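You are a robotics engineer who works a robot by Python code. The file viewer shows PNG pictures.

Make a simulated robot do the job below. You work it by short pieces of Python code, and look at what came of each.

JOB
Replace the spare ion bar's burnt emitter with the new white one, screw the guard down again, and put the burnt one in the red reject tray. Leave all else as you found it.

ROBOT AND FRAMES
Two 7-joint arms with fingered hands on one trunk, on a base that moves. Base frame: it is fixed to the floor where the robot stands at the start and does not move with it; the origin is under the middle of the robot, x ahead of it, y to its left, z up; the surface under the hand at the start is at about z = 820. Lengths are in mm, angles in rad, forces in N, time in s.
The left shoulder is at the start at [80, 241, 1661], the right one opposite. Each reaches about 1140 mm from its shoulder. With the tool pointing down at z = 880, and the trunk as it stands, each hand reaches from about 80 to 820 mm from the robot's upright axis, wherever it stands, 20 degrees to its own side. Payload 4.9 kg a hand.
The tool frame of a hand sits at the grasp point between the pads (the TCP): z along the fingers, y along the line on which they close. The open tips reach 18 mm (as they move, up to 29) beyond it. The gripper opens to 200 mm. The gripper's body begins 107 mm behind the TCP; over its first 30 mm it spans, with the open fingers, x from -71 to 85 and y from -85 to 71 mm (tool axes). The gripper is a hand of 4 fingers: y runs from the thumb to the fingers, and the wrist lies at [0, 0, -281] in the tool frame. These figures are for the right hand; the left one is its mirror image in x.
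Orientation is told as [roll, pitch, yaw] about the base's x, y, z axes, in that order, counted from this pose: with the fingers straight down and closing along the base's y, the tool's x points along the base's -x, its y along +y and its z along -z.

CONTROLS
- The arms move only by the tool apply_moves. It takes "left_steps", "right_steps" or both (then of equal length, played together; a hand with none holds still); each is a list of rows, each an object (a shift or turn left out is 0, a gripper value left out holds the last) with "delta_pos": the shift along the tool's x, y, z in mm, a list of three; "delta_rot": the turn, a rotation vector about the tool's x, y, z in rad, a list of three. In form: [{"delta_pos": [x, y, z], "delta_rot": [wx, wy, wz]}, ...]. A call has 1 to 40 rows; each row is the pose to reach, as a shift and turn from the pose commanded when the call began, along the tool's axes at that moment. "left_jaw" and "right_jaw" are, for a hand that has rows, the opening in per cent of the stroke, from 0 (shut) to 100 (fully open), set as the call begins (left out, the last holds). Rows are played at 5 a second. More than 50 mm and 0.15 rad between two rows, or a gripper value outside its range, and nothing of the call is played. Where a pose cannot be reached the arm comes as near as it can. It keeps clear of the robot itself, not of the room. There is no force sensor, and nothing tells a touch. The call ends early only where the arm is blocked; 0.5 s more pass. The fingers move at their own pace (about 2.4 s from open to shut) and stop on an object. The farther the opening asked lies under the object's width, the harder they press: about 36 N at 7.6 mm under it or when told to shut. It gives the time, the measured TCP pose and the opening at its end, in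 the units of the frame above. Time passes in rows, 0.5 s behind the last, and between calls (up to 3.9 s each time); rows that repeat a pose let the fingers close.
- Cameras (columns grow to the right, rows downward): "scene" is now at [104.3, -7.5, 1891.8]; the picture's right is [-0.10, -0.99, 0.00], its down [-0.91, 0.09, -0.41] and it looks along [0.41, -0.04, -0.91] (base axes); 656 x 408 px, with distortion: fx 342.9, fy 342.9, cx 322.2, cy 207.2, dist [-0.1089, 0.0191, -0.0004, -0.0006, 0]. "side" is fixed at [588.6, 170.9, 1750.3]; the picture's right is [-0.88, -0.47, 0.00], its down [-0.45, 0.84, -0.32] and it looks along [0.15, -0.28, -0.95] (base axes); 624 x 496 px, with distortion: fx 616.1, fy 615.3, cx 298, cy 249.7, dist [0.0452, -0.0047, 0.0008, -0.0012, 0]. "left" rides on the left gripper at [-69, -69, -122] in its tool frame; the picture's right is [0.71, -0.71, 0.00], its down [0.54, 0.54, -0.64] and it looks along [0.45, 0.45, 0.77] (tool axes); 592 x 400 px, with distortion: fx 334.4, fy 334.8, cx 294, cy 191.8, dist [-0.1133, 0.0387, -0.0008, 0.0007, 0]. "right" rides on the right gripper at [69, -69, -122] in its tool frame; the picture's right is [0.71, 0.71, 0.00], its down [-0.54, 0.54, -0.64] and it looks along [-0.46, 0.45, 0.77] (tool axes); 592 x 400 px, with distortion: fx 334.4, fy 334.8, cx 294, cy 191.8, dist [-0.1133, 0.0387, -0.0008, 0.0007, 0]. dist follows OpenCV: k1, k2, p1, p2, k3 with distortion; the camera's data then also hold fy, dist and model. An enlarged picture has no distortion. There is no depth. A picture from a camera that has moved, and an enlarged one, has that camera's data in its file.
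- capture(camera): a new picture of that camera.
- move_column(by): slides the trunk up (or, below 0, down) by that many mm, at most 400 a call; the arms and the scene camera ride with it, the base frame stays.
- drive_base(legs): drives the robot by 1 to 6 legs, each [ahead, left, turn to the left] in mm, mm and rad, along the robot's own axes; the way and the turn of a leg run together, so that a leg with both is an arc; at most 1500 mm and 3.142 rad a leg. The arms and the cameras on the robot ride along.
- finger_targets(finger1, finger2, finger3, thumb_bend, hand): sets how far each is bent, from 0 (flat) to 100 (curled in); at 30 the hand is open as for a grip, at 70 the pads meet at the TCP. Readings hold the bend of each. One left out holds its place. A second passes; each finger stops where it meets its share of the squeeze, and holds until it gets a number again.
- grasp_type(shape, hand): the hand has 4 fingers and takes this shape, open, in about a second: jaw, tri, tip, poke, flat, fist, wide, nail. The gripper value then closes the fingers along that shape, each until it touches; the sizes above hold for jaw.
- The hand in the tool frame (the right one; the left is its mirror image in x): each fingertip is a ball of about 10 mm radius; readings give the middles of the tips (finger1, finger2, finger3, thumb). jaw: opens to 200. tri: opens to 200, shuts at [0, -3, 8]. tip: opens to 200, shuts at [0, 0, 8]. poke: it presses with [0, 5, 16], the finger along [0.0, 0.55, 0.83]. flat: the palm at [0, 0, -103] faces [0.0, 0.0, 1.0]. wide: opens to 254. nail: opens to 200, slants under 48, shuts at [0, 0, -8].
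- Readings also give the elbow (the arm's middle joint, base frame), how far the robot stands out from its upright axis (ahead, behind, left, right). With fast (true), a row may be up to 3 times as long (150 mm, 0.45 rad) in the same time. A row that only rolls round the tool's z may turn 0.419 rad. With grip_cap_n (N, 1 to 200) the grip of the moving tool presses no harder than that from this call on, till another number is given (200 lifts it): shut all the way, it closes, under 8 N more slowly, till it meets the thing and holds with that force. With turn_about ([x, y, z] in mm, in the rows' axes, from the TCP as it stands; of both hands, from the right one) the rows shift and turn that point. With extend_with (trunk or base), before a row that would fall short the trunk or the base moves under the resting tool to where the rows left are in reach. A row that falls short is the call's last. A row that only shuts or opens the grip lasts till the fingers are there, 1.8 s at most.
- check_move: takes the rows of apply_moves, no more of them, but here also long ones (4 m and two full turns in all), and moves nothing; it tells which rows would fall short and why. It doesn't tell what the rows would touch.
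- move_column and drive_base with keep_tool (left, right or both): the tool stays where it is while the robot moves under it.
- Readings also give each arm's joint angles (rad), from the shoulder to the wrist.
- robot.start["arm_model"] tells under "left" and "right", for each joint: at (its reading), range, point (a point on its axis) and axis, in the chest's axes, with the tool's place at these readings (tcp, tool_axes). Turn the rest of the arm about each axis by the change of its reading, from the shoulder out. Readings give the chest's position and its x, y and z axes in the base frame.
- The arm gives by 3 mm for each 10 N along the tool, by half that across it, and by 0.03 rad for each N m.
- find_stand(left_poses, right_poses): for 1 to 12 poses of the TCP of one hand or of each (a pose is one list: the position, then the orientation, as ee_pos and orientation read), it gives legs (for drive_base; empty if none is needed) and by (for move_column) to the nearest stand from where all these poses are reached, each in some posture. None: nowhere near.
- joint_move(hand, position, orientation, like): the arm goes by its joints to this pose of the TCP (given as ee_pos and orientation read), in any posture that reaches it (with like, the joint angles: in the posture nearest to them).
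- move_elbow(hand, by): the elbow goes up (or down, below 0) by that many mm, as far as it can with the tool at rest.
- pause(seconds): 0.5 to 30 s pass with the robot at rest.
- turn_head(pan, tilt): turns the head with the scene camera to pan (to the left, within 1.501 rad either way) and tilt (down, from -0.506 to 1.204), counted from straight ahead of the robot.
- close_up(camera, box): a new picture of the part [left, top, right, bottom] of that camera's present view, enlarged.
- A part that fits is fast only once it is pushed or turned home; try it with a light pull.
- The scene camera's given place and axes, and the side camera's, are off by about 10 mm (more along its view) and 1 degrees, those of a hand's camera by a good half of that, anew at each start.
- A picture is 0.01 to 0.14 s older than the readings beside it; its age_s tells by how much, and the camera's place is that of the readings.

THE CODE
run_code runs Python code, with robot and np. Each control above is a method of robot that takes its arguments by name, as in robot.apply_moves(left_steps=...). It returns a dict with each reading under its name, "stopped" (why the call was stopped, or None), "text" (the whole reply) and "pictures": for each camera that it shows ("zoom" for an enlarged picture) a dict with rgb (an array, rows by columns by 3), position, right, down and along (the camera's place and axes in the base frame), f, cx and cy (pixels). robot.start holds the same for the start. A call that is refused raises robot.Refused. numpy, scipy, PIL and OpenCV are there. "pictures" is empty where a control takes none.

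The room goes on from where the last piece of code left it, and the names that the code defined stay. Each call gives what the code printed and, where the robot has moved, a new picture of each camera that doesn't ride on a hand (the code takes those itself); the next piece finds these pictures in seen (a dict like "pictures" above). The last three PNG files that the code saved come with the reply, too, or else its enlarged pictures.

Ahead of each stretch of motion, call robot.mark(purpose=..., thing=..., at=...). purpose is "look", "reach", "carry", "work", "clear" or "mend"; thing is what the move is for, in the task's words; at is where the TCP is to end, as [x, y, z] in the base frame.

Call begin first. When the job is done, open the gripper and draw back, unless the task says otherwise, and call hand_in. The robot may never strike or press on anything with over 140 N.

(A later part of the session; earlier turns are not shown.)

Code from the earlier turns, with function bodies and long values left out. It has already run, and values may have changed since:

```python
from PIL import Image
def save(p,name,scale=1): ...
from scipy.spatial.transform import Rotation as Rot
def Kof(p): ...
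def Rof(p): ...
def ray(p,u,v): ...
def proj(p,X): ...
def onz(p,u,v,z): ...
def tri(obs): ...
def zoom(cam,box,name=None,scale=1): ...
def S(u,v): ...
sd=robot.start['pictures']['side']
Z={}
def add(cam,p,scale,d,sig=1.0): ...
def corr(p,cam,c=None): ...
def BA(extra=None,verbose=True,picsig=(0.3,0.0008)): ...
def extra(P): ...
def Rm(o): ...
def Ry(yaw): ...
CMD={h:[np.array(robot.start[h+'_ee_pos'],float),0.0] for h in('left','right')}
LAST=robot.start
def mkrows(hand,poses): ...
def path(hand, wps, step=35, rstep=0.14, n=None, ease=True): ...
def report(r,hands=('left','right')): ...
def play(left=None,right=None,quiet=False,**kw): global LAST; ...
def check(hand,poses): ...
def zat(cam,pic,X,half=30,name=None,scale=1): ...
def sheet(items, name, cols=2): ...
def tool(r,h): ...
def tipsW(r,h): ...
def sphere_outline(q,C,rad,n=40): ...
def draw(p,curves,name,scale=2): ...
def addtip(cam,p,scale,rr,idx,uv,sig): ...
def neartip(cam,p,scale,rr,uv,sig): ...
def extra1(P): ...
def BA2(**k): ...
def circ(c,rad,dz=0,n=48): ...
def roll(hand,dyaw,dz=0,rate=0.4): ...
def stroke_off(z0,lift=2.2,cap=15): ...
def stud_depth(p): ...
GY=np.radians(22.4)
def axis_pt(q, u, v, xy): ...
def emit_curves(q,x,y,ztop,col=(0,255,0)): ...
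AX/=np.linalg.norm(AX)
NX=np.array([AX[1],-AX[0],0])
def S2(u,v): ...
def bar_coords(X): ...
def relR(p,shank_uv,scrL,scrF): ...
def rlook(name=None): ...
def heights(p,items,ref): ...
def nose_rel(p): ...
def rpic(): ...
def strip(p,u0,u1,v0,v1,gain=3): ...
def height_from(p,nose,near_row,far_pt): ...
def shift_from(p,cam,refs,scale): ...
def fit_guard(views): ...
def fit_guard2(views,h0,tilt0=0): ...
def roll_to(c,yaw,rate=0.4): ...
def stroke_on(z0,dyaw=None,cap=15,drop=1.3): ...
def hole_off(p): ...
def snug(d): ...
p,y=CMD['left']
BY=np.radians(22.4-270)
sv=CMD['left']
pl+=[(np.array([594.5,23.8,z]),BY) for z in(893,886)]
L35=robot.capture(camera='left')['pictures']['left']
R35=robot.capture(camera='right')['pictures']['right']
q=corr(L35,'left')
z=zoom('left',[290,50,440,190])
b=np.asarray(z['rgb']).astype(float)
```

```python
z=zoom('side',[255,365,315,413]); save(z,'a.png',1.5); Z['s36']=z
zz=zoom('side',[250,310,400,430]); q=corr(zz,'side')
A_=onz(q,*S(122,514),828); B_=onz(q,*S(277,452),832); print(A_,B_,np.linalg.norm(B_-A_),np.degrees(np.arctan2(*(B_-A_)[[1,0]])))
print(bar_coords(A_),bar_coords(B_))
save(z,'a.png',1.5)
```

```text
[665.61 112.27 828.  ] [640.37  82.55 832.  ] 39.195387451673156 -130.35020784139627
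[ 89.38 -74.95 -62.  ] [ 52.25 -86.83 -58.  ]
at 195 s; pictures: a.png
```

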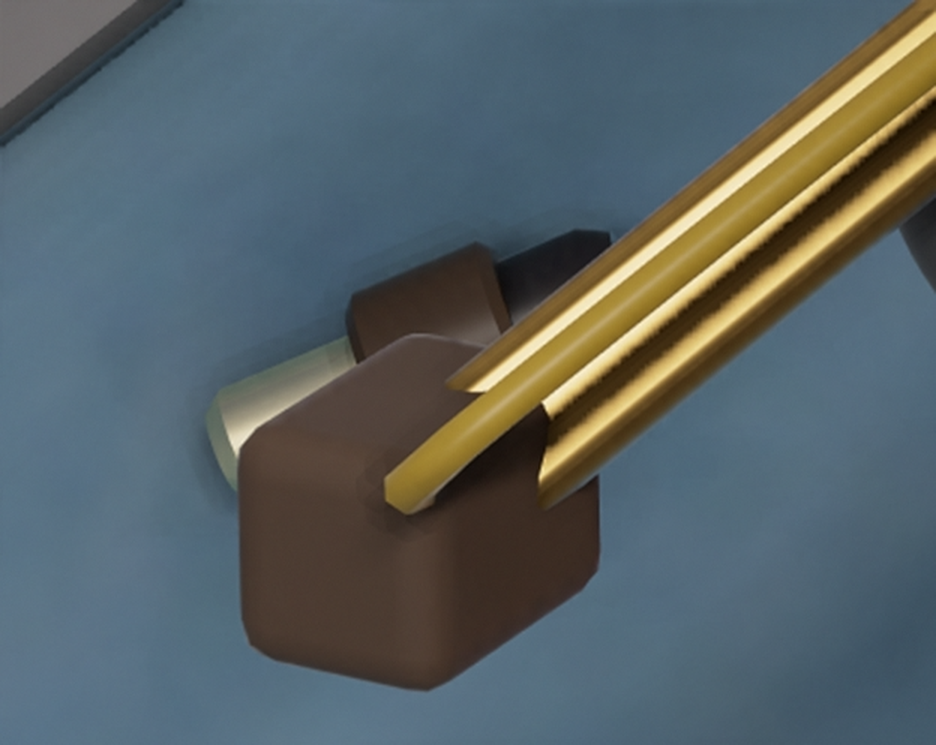

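```python
p_,R_=tool(LAST,'left'); q=corr(L35,'left')
az=np.radians(22.4); rad=np.array([np.cos(az),np.sin(az),0]); lat=np.array([-np.sin(az),np.cos(az),0])
for nm,uv in(('knuckle axle',(972,197)),('knuckle corner',(1097,205)),('knuckle top',(1040,133)),('distal axle',(738,218)),('prox outer',(1184,310))):
    r_=ray(q,*S2(*uv)); o=q['position']
    for w in (12.,):
        t=(w-(o-p_)@lat)/(r_@lat); X=o+t*r_-p_; print(nm,'radial %.1f height %.1f'%(X@rad,X[2]))
q=corr(zz,'side')
for uv in((228,272),(237,170),(522,640),(628,648)):
    for h in(25,40): X=onz(q,*S(*uv),p_[2]+h)-p_; print(uv,h,X,np.hypot(*X[:2]))
```

```text
knuckle axle radial 69.3 height 47.7
knuckle corner radial 76.1 height 59.6
knuckle top radial 78.4 height 45.3
distal axle radial 43.9 height 16.8
prox outer radial 74.0 height 74.6
(228, 272) 25 [71.32 37.67 25.  ] 80.6618797959281
(228, 272) 40 [70.   39.68 40.  ] 80.46335713343998
(237, 170) 25 [80.49 17.12 25.  ] 82.29157504536714
(237, 170) 40 [79.  19.5 40. ] 81.37039505796412
(522, 640) 25 [-21.12  75.72  25.  ] 78.60797022585488
(522, 640) 40 [-20.8   77.05  40.  ] 79.80791780316461
(628, 648) 25 [-41.57  66.36  25.  ] 78.30892531303883
(628, 648) 40 [-40.88  67.86  40.  ] 79.22678409990382
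at 195 s; pictures: none, as the robot has not moved
```

```python
from scipy.spatial.transform import Slerp
CG={'p':CMD['left'][0].copy(),'R':Ry(CMD['left'][1])}
def playG(poses,**kw):
    global LAST
    p0,R0_=CG['p'],CG['R']
    rows=[{'delta_pos':[float(v) for v in R0_.T@(np.array(p)-p0)],'delta_rot':[float(v) for v in Rot.from_matrix(R0_.T@R).as_rotvec()]} for p,R in poses]
    r=robot.apply_moves(left_steps=rows,**kw); LAST=r; CG['p']=np.array(poses[-1][0],float); CG['R']=poses[-1][1]
    if r['stopped']: print('STOPPED',r['text'])
    print('t',r['time'],'pos',r['left_ee_pos'],'err',np.array(r['left_ee_pos'])-CG['p'],'ori',r['left_orientation'],'open',r['left_opening']); print(tipsW(r,'left'))
    return r
def pathG(wps,R1,n):
    from scipy.interpolate import PchipInterpolator
    P=np.array([CG['p']]+[np.array(w,float) for w in wps]); s_=np.r_[0,np.cumsum(np.linalg.norm(np.diff(P,axis=0),axis=1))]
    w=np.ones(n); w[0]=w[-1]=.5; t=np.cumsum(w)/w.sum(); t[-1]=1
    sl=Slerp([0,1],Rot.from_matrix([CG['R'],R1])); f=PchipInterpolator(s_,P,axis=0)
    return [(f(a*s_[-1]),sl(a).as_matrix()) for a in t]
RT=Rot.from_rotvec(AX*np.radians(-8)).as_matrix()@Ry(np.radians(18-270)); print(RT[:,2],RT[:,2]@NX)
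robot.mark(purpose='mend',thing='burnt emitter, which toppled on the bench',at=[650,96,843])
r=playG(pathG([[622,66,886],[648.5,96.5,874]],RT,7),left_jaw=23)
L37=robot.capture(camera='left')['pictures']['left']
Z['l37']=zoom('left',[195,70,405,250],'a.png',2)
Z['r37']=zoom('right',[280,240,400,360],'b.png',1.5)
Z['s37']=zoom('side',[210,310,360,430],'c.png',1.5)
```

```text
[ 0.13 -0.05 -0.99] 0.1391731009600654
t 197.2 pos [647.0, 96.1, 874.7] err [-1.5 -0.4  0.7] ori [-0.103, 0.09, 1.882] open 46.5
[[637.63 127.11 864.27]
 [616.25  85.55 863.31]
 [658.06  65.49 870.29]
 [680.12 105.92 870.38]]
at 197 s; pictures: scene, side, a.png, b.png, c.png
```

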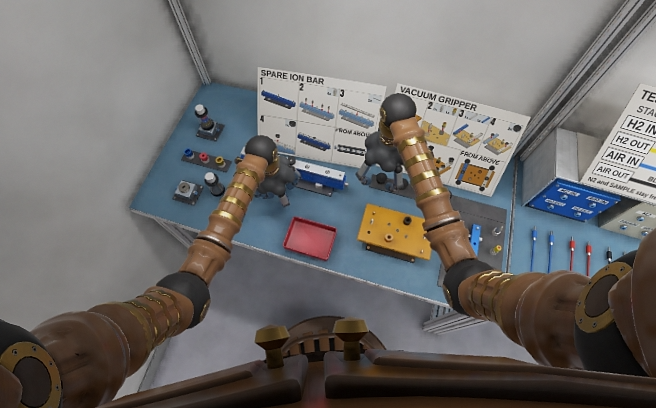

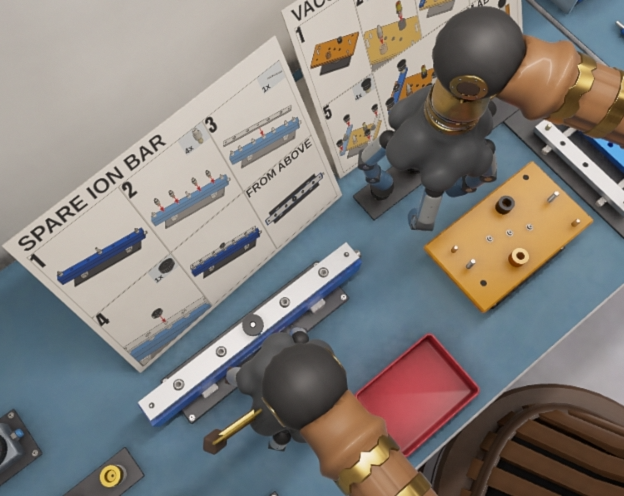

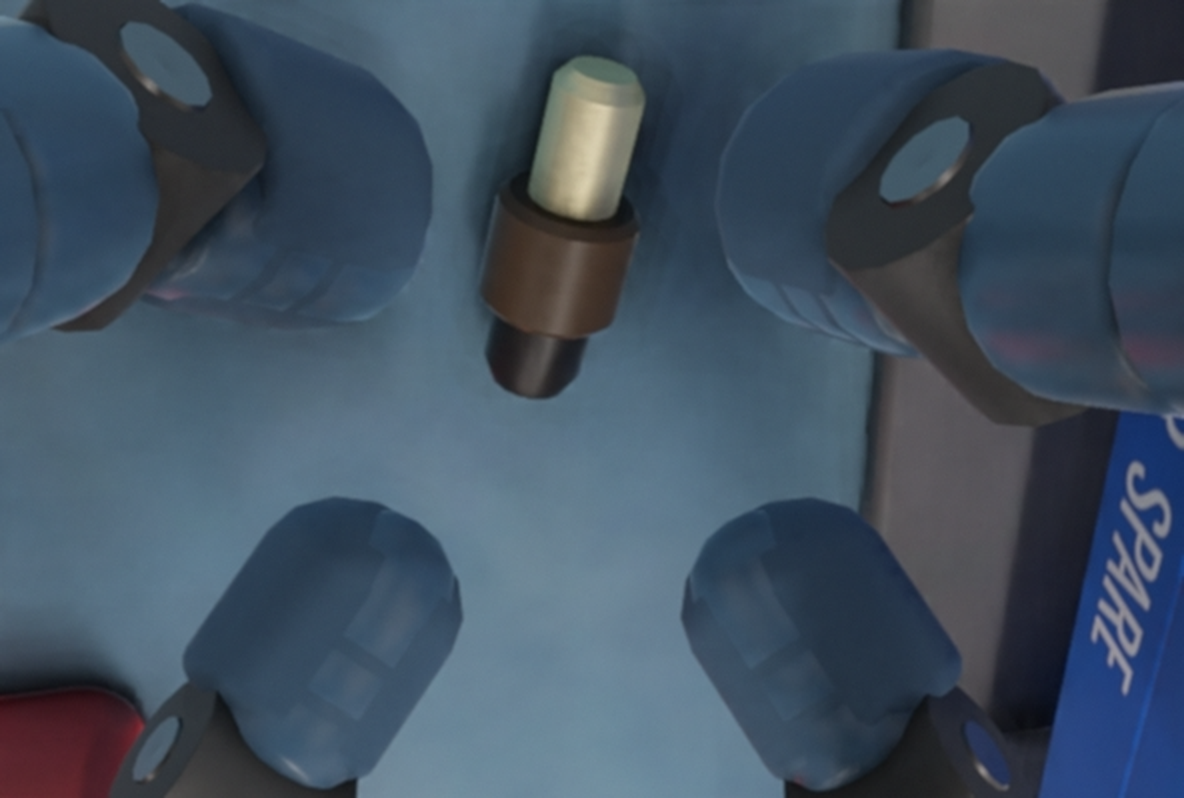

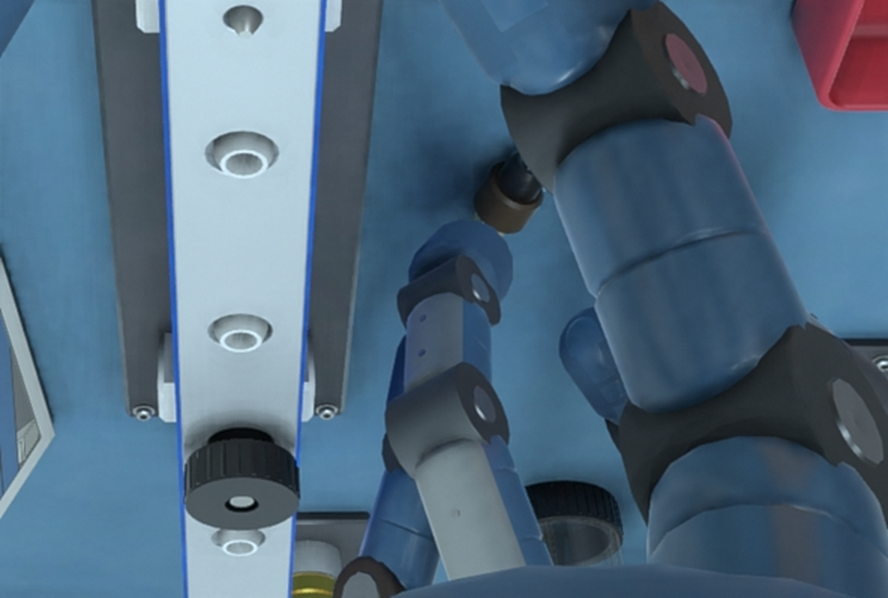

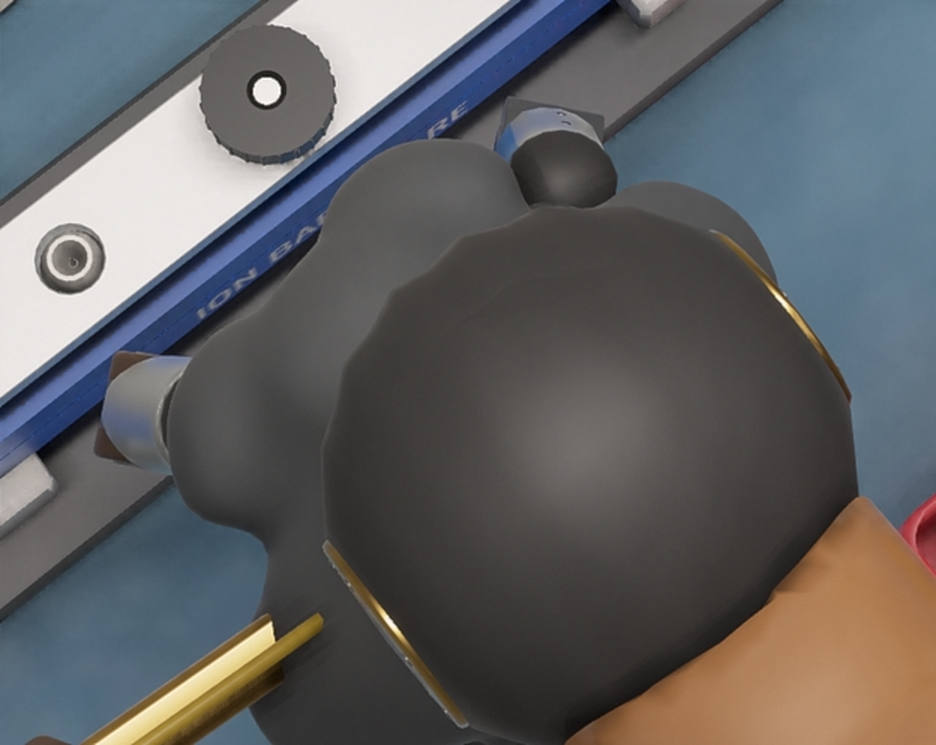

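```python
q=corr(Z['l37'],'left')
l1,r1_=onz(q,*S2(489,243),830),onz(q,*S2(628,272),830); cc=(l1+r1_)/2; print('collar',cc,np.linalg.norm(l1-r1_))
sh=onz(q,*S2(600,80),828); print('shank end',sh, np.degrees(np.arctan2(*(sh-cc)[[1,0]])),np.linalg.norm(sh-cc))
print(bar_coords(cc))
cs=[]
d=(sh-cc); d/=np.linalg.norm(d); a=np.cross(d,[0,0,1]); a/=np.linalg.norm(a); b=np.cross(d,a); t=np.linspace(0,2*np.pi,40)
for s_,r_ in((6.5,9),(-6.5,9),(22.5,4.3),(-18,5)): cs.append((proj(q,cc+d*s_+r_*(np.outer(np.cos(t),a)+np.outer(np.sin(t),b))),(0,255,0)))
draw(Z['l37'],cs,'a.png')
```

```text
collar [650.3   95.44 830.  ] 18.026286813704154
shank end [664.42 112.31 828.  ] 50.06100091736637 22.093934855585125
[ 67.96 -82.61 -60.  ]
at 197 s; pictures: a.png
```

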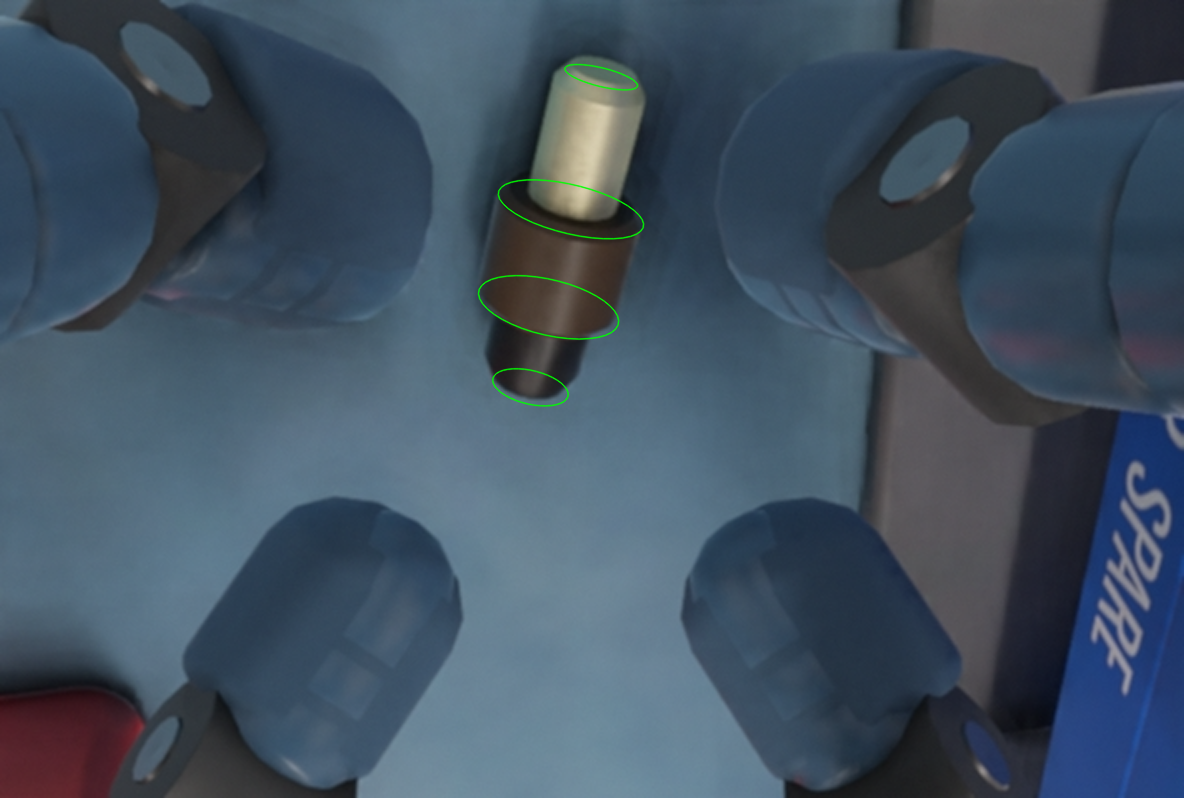

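```python
r=playG([(np.array([649.3,96.2,868]),RT),(np.array([650.3,95.9,858]),RT),(np.array([650.7,95.8,850]),RT),(np.array([650.7,95.8,845.5]),RT),(np.array([650.7,95.8,843.3]),RT)])
Z['l38']=zoom('left',[195,70,405,250],'a.png',1.5)
Z['r38']=zoom('right',[280,240,400,360],'b.png',1.5)
p_,R_=tool(r,'left'); e=(cc-p_)@R_; print('collar in tool frame',e)
if np.hypot(e[0],e[1])<3.5:
    r=playG([(np.array([650.7,95.8,843.0]),RT),(np.array([650.7,95.8,841.6]),RT),(np.array([650.7,95.8,841.6]),RT),(np.array([650.7,95.8,841.6]),RT),(np.array([650.7,95.8,841.6]),RT)],left_jaw=0,grip_cap_n=12)
    Z['l39']=zoom('left',[195,70,405,250],'c.png',1.5)
```

```text
t 198.6 pos [648.4, 96.5, 844.0] err [-2.3  0.7  0.7] ori [-0.105, 0.09, 1.882] open 46.5
[[639.04 127.52 833.57]
 [617.68  85.95 832.54]
 [659.48  65.89 839.59]
 [681.52 106.33 839.75]]
collar in tool frame [ 0.33  0.   14.16]
t 200.5 pos [648.6, 96.2, 843.3] err [-2.1  0.4  1.7] ori [-0.105, 0.092, 1.882] open 13.8
[[644.31 112.09 834.29]
 [631.56  90.03 832.96]
 [655.23  78.47 837.56]
 [663.97 101.09 836.23]]
at 201 s; pictures: scene, side, a.png, b.png, c.png
```

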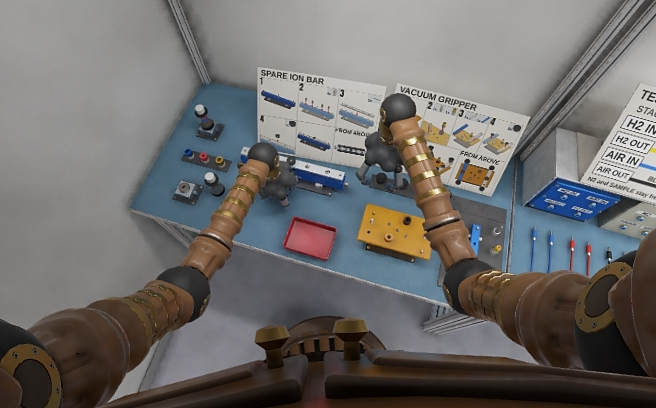

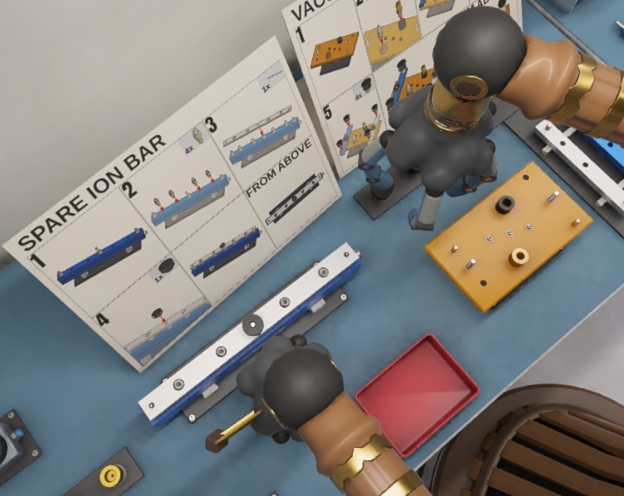

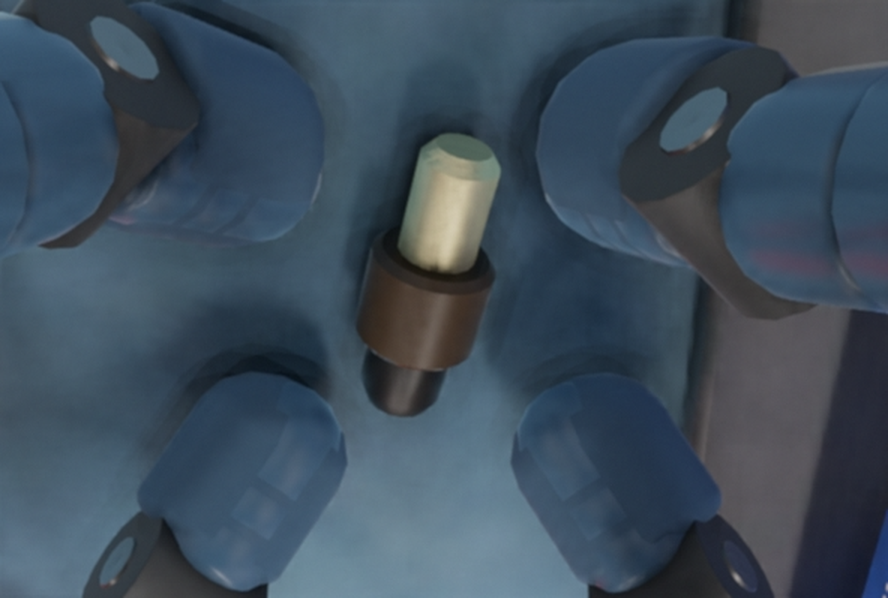

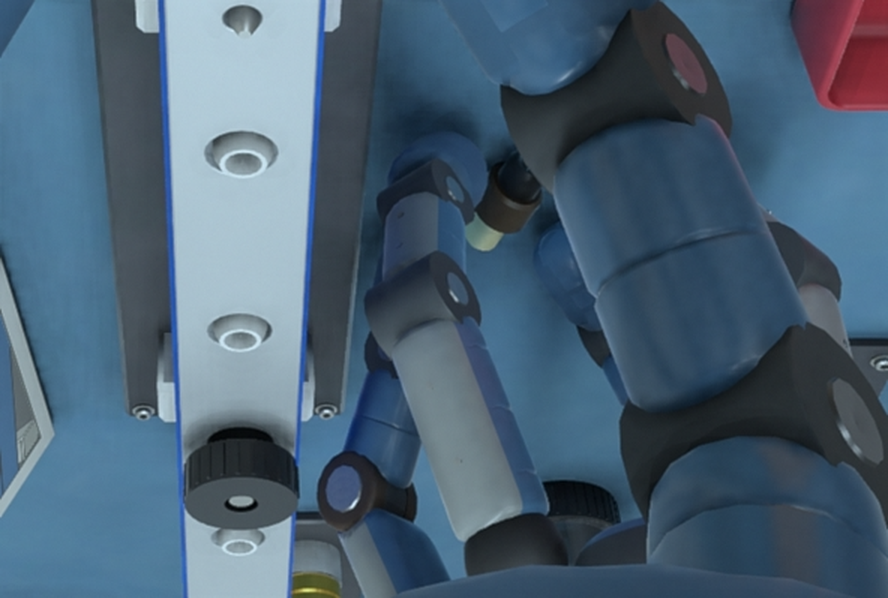

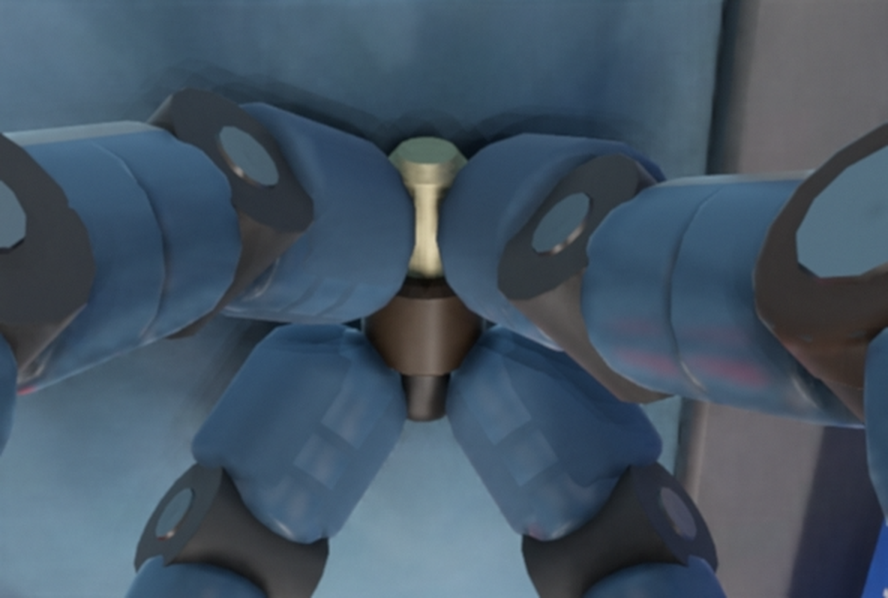

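```python
robot.mark(purpose='carry',thing='burnt emitter, into the red reject tray',at=[476,13,847])
p=CG['p'].copy()
r=playG([(p-RT[:,2]*d,RT) for d in (3,7,13,21,30)])
Z['l40']=zoom('left',[195,70,405,250],'a.png',1.5)
```

```text
t 202.5 pos [644.8, 99.9, 870.8] err [-2.05  2.5  -0.51] ori [-0.105, 0.09, 1.882] open 13.8
[[640.51 115.81 861.83]
 [627.75  93.75 860.46]
 [650.72  82.71 864.1 ]
 [660.16 104.8  863.73]]
at 203 s; pictures: scene, side, a.png
```

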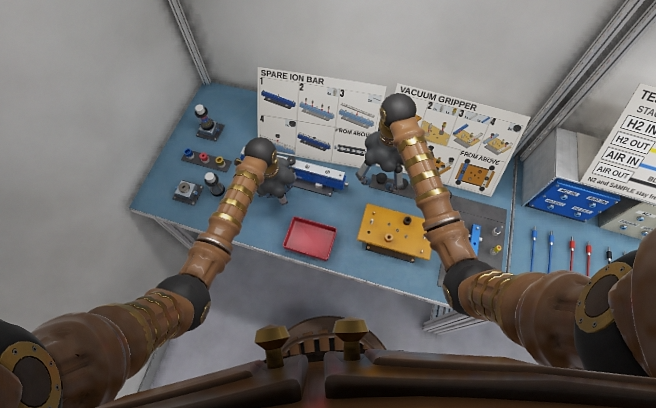

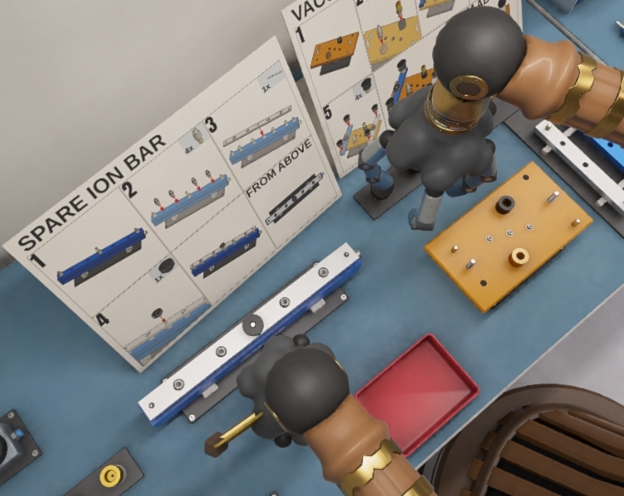

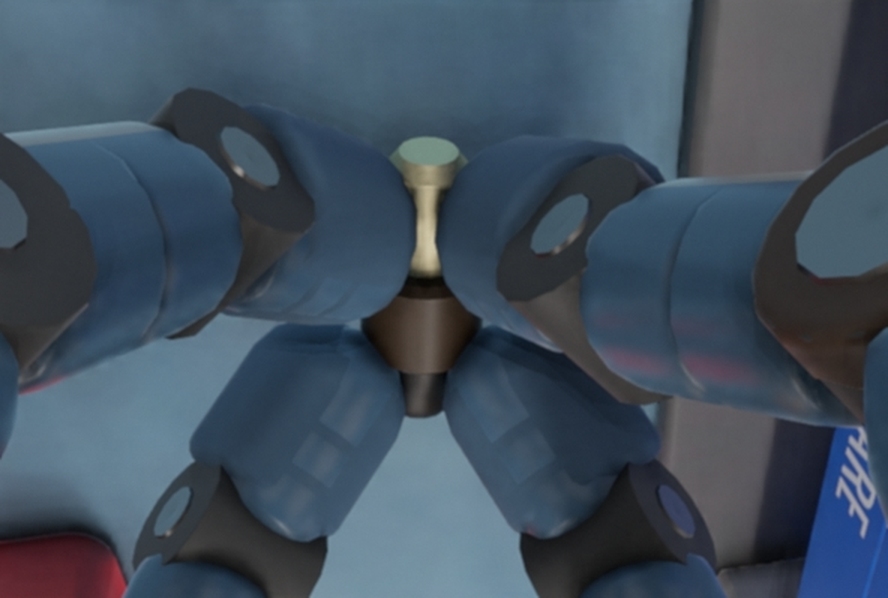

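```python
RU=Ry(BY)
ps=pathG([[590,68,892],[490,18,890],[479,12,872]],RU,11)+[(np.array([479,12,z]),RU) for z in (860,852,847.5)]
r=playG(ps)
Z['l41']=zoom('left',[150,40,450,300],'a.png',1.5)
Z['c_41']=zoom('scene',[265,205,355,270],'c.png',1.5)
```

```text
t 205.6 pos [478.6, 11.4, 848.2] err [-0.4 -0.6  0.7] ori [0.003, -0.001, 1.964] open 13.8
[[472.53  26.75 841.02]
 [460.82   4.36 839.86]
 [484.82  -4.96 839.88]
 [492.47  17.81 839.45]]
at 206 s; pictures: scene, side, a.png, c.png
```

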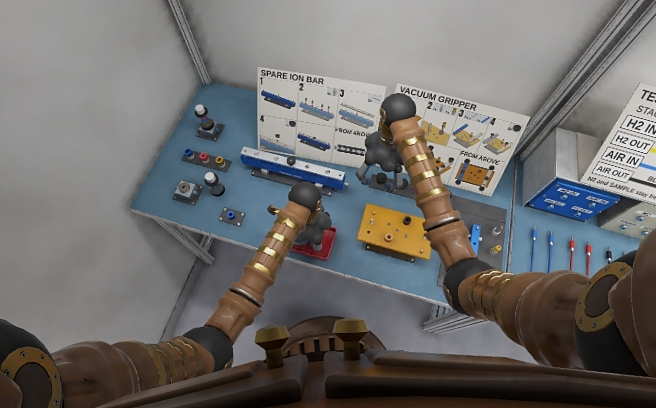

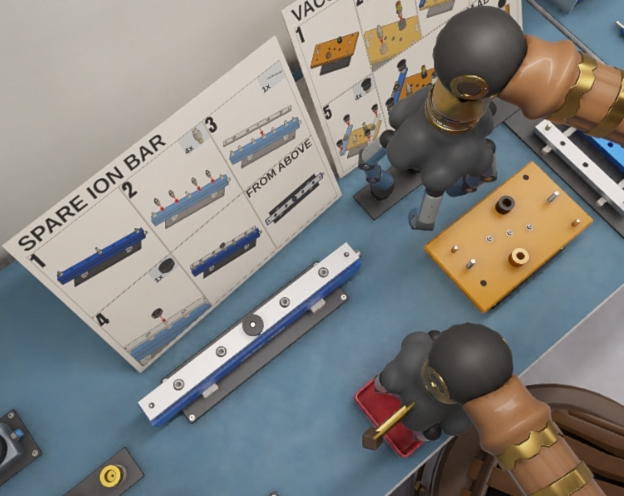

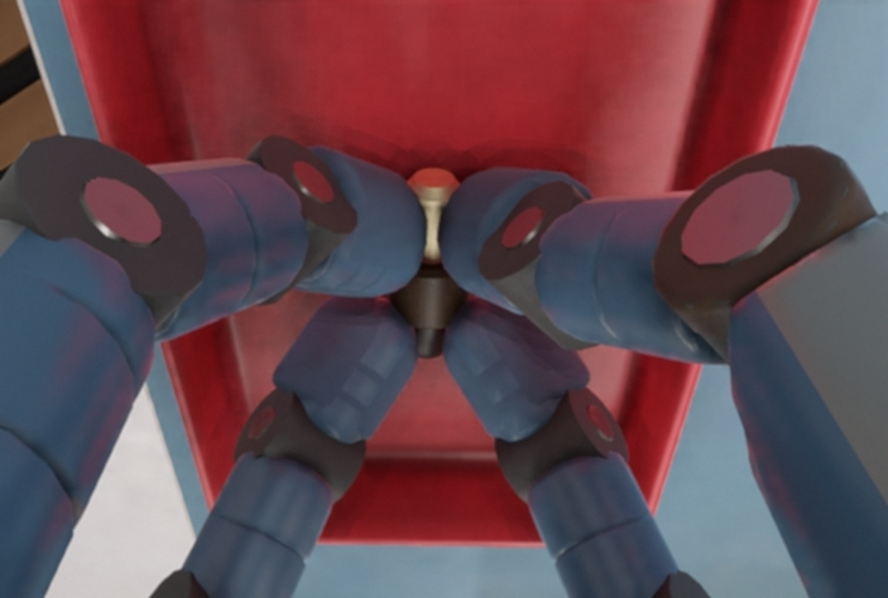

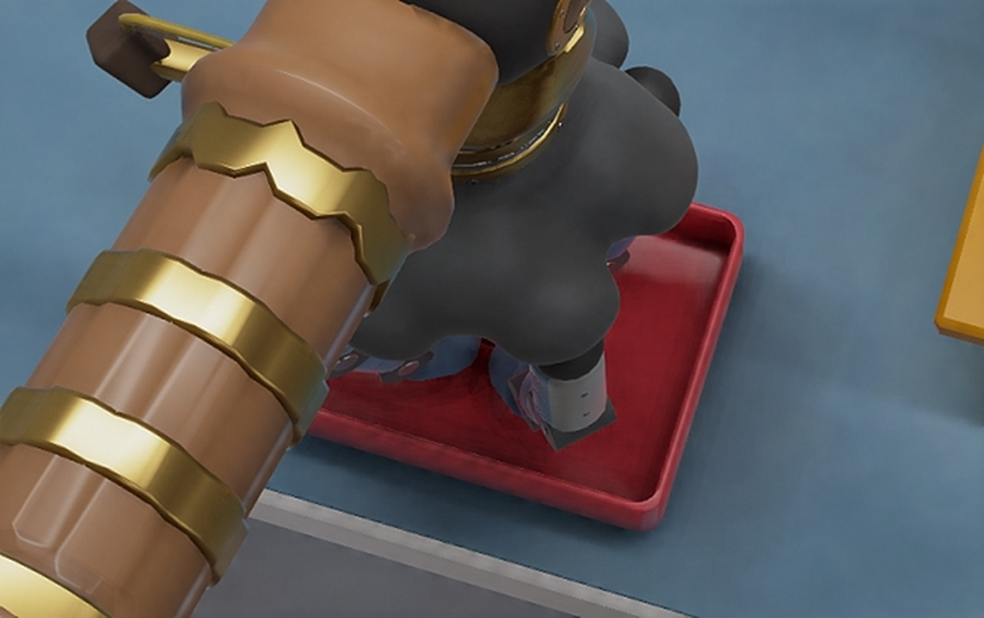

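```python
CMD['left']=[CG['p'].copy(),BY]
robot.mark(purpose='clear',thing='burnt emitter in the red reject tray',at=[500,230,1060])
p=CMD['left'][0].copy()
play(left=[(p,BY)],left_jaw=20,quiet=True)
pl=[(p+[0,0,dz],BY) for dz in (6,20,45)]
sv=CMD['left']; CMD['left']=list(pl[-1]); pl+=path('left',[([482,50,960],BY+0.25),([500,230,1060],BY+1.0)],step=38,ease=False); CMD['left']=sv
pr=path('right',[([570,-280,1070],GY)],n=len(pl))
r=play(left=pl,right=pr)
zoom('scene',[265,205,355,270],'a.png',1.5)
zoom('scene',[230,135,360,205],'b.png',1.5)
zoom('side',[120,220,380,440],'c.png',1.5)
```

```text
t 209.7 stopped None
left pos [493.3, 230.6, 1060.7] err [-6.7  0.6  0.7] ori [-0.002, -0.003, 2.961] cmdyaw 2.962 open 41.2
   tips [[-29.4, 0.3, 8.3], [0.0, 29.4, 8.1], [30.0, -0.4, 7.2], [-0.3, -30.1, 8.1]] bend [62.0, 62.0, 62.0, 62.0]
   q [0.489, -0.063, -0.494, 2.042, -0.035, -1.986, -1.761] elbow [97.2, 227.0, 1213.5]
right pos [569.9, -278.8, 1071.1] err [-0.1  1.2  1.1] ori [0.002, 0.001, 0.393] cmdyaw 0.391 open 71.0
   tips [[45.2, 0.2, 8.0], [0.2, 45.0, 7.7], [-45.0, 0.3, 7.9], [0.1, -45.7, 7.9]] bend [56.0, 56.0, 56.0, 56.0]
   q [0.787, 0.159, -0.789, 1.873, 0.122, -1.983, -1.92] elbow [170.3, -290.2, 1224.1]
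at 210 s; pictures: scene, side, a.png, b.png, c.png
```

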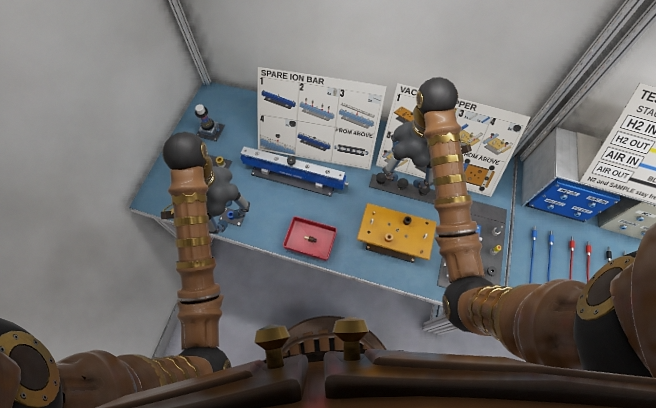

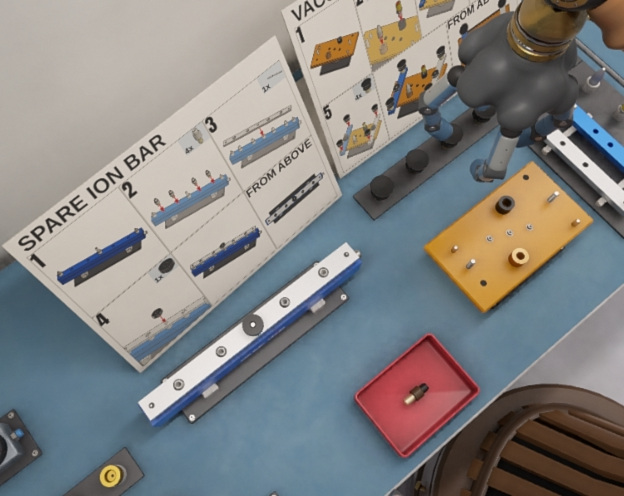

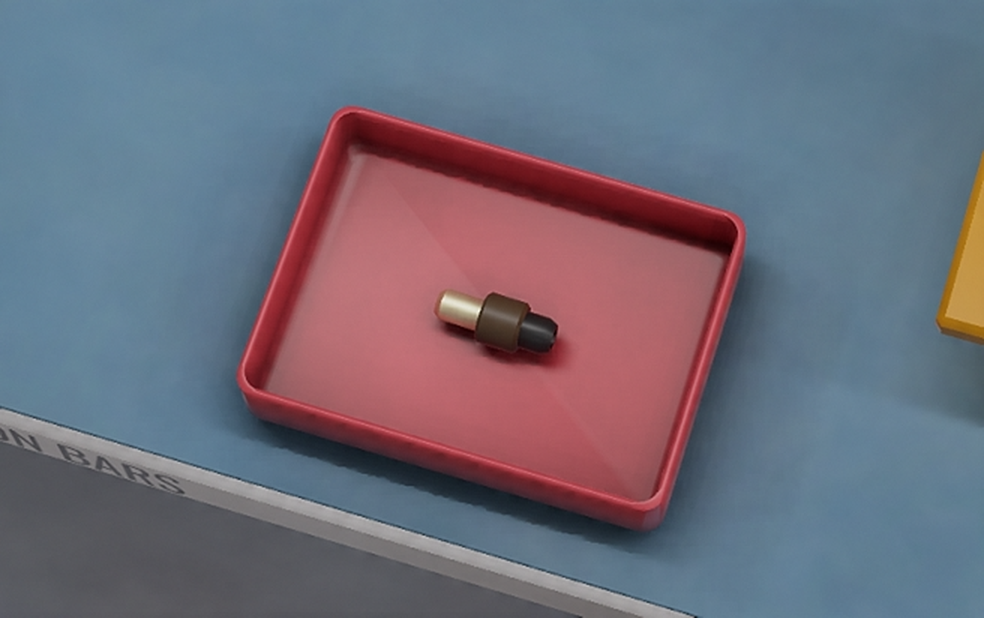

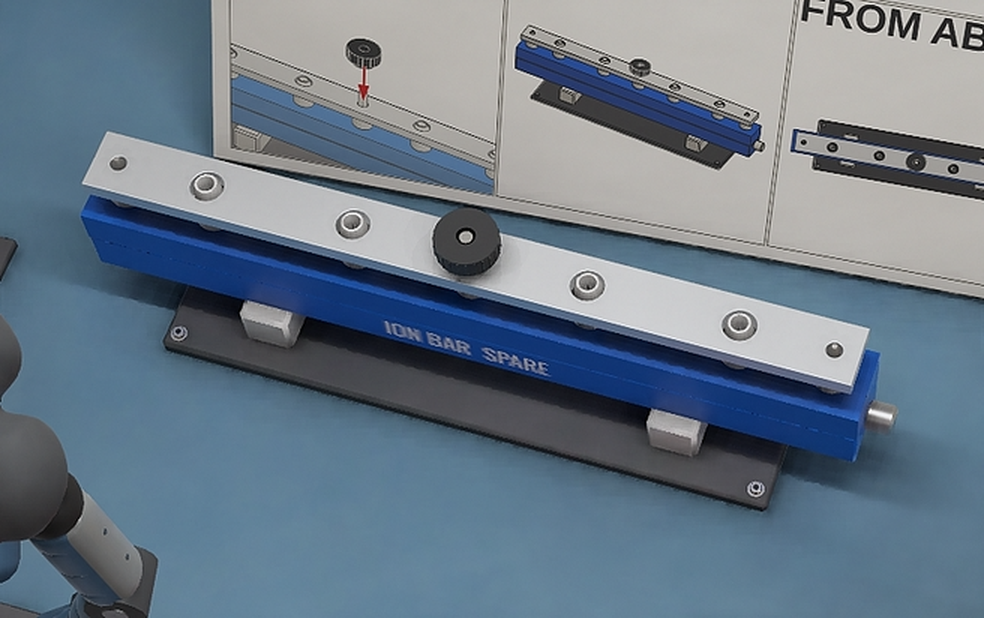

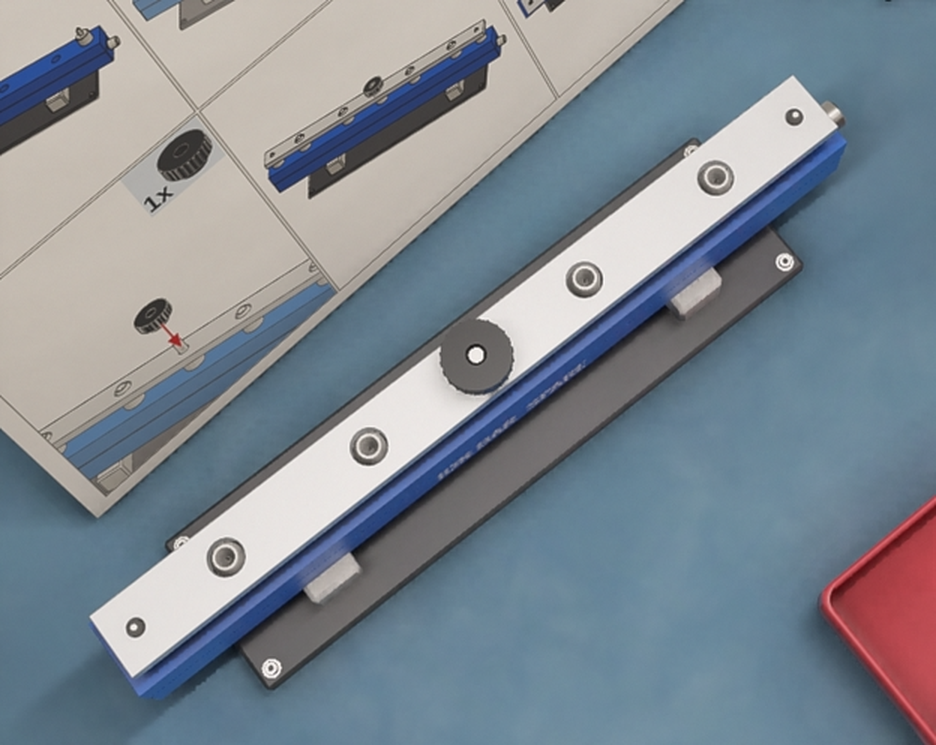

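Request:
hand_in()

```text
Handed in.
```

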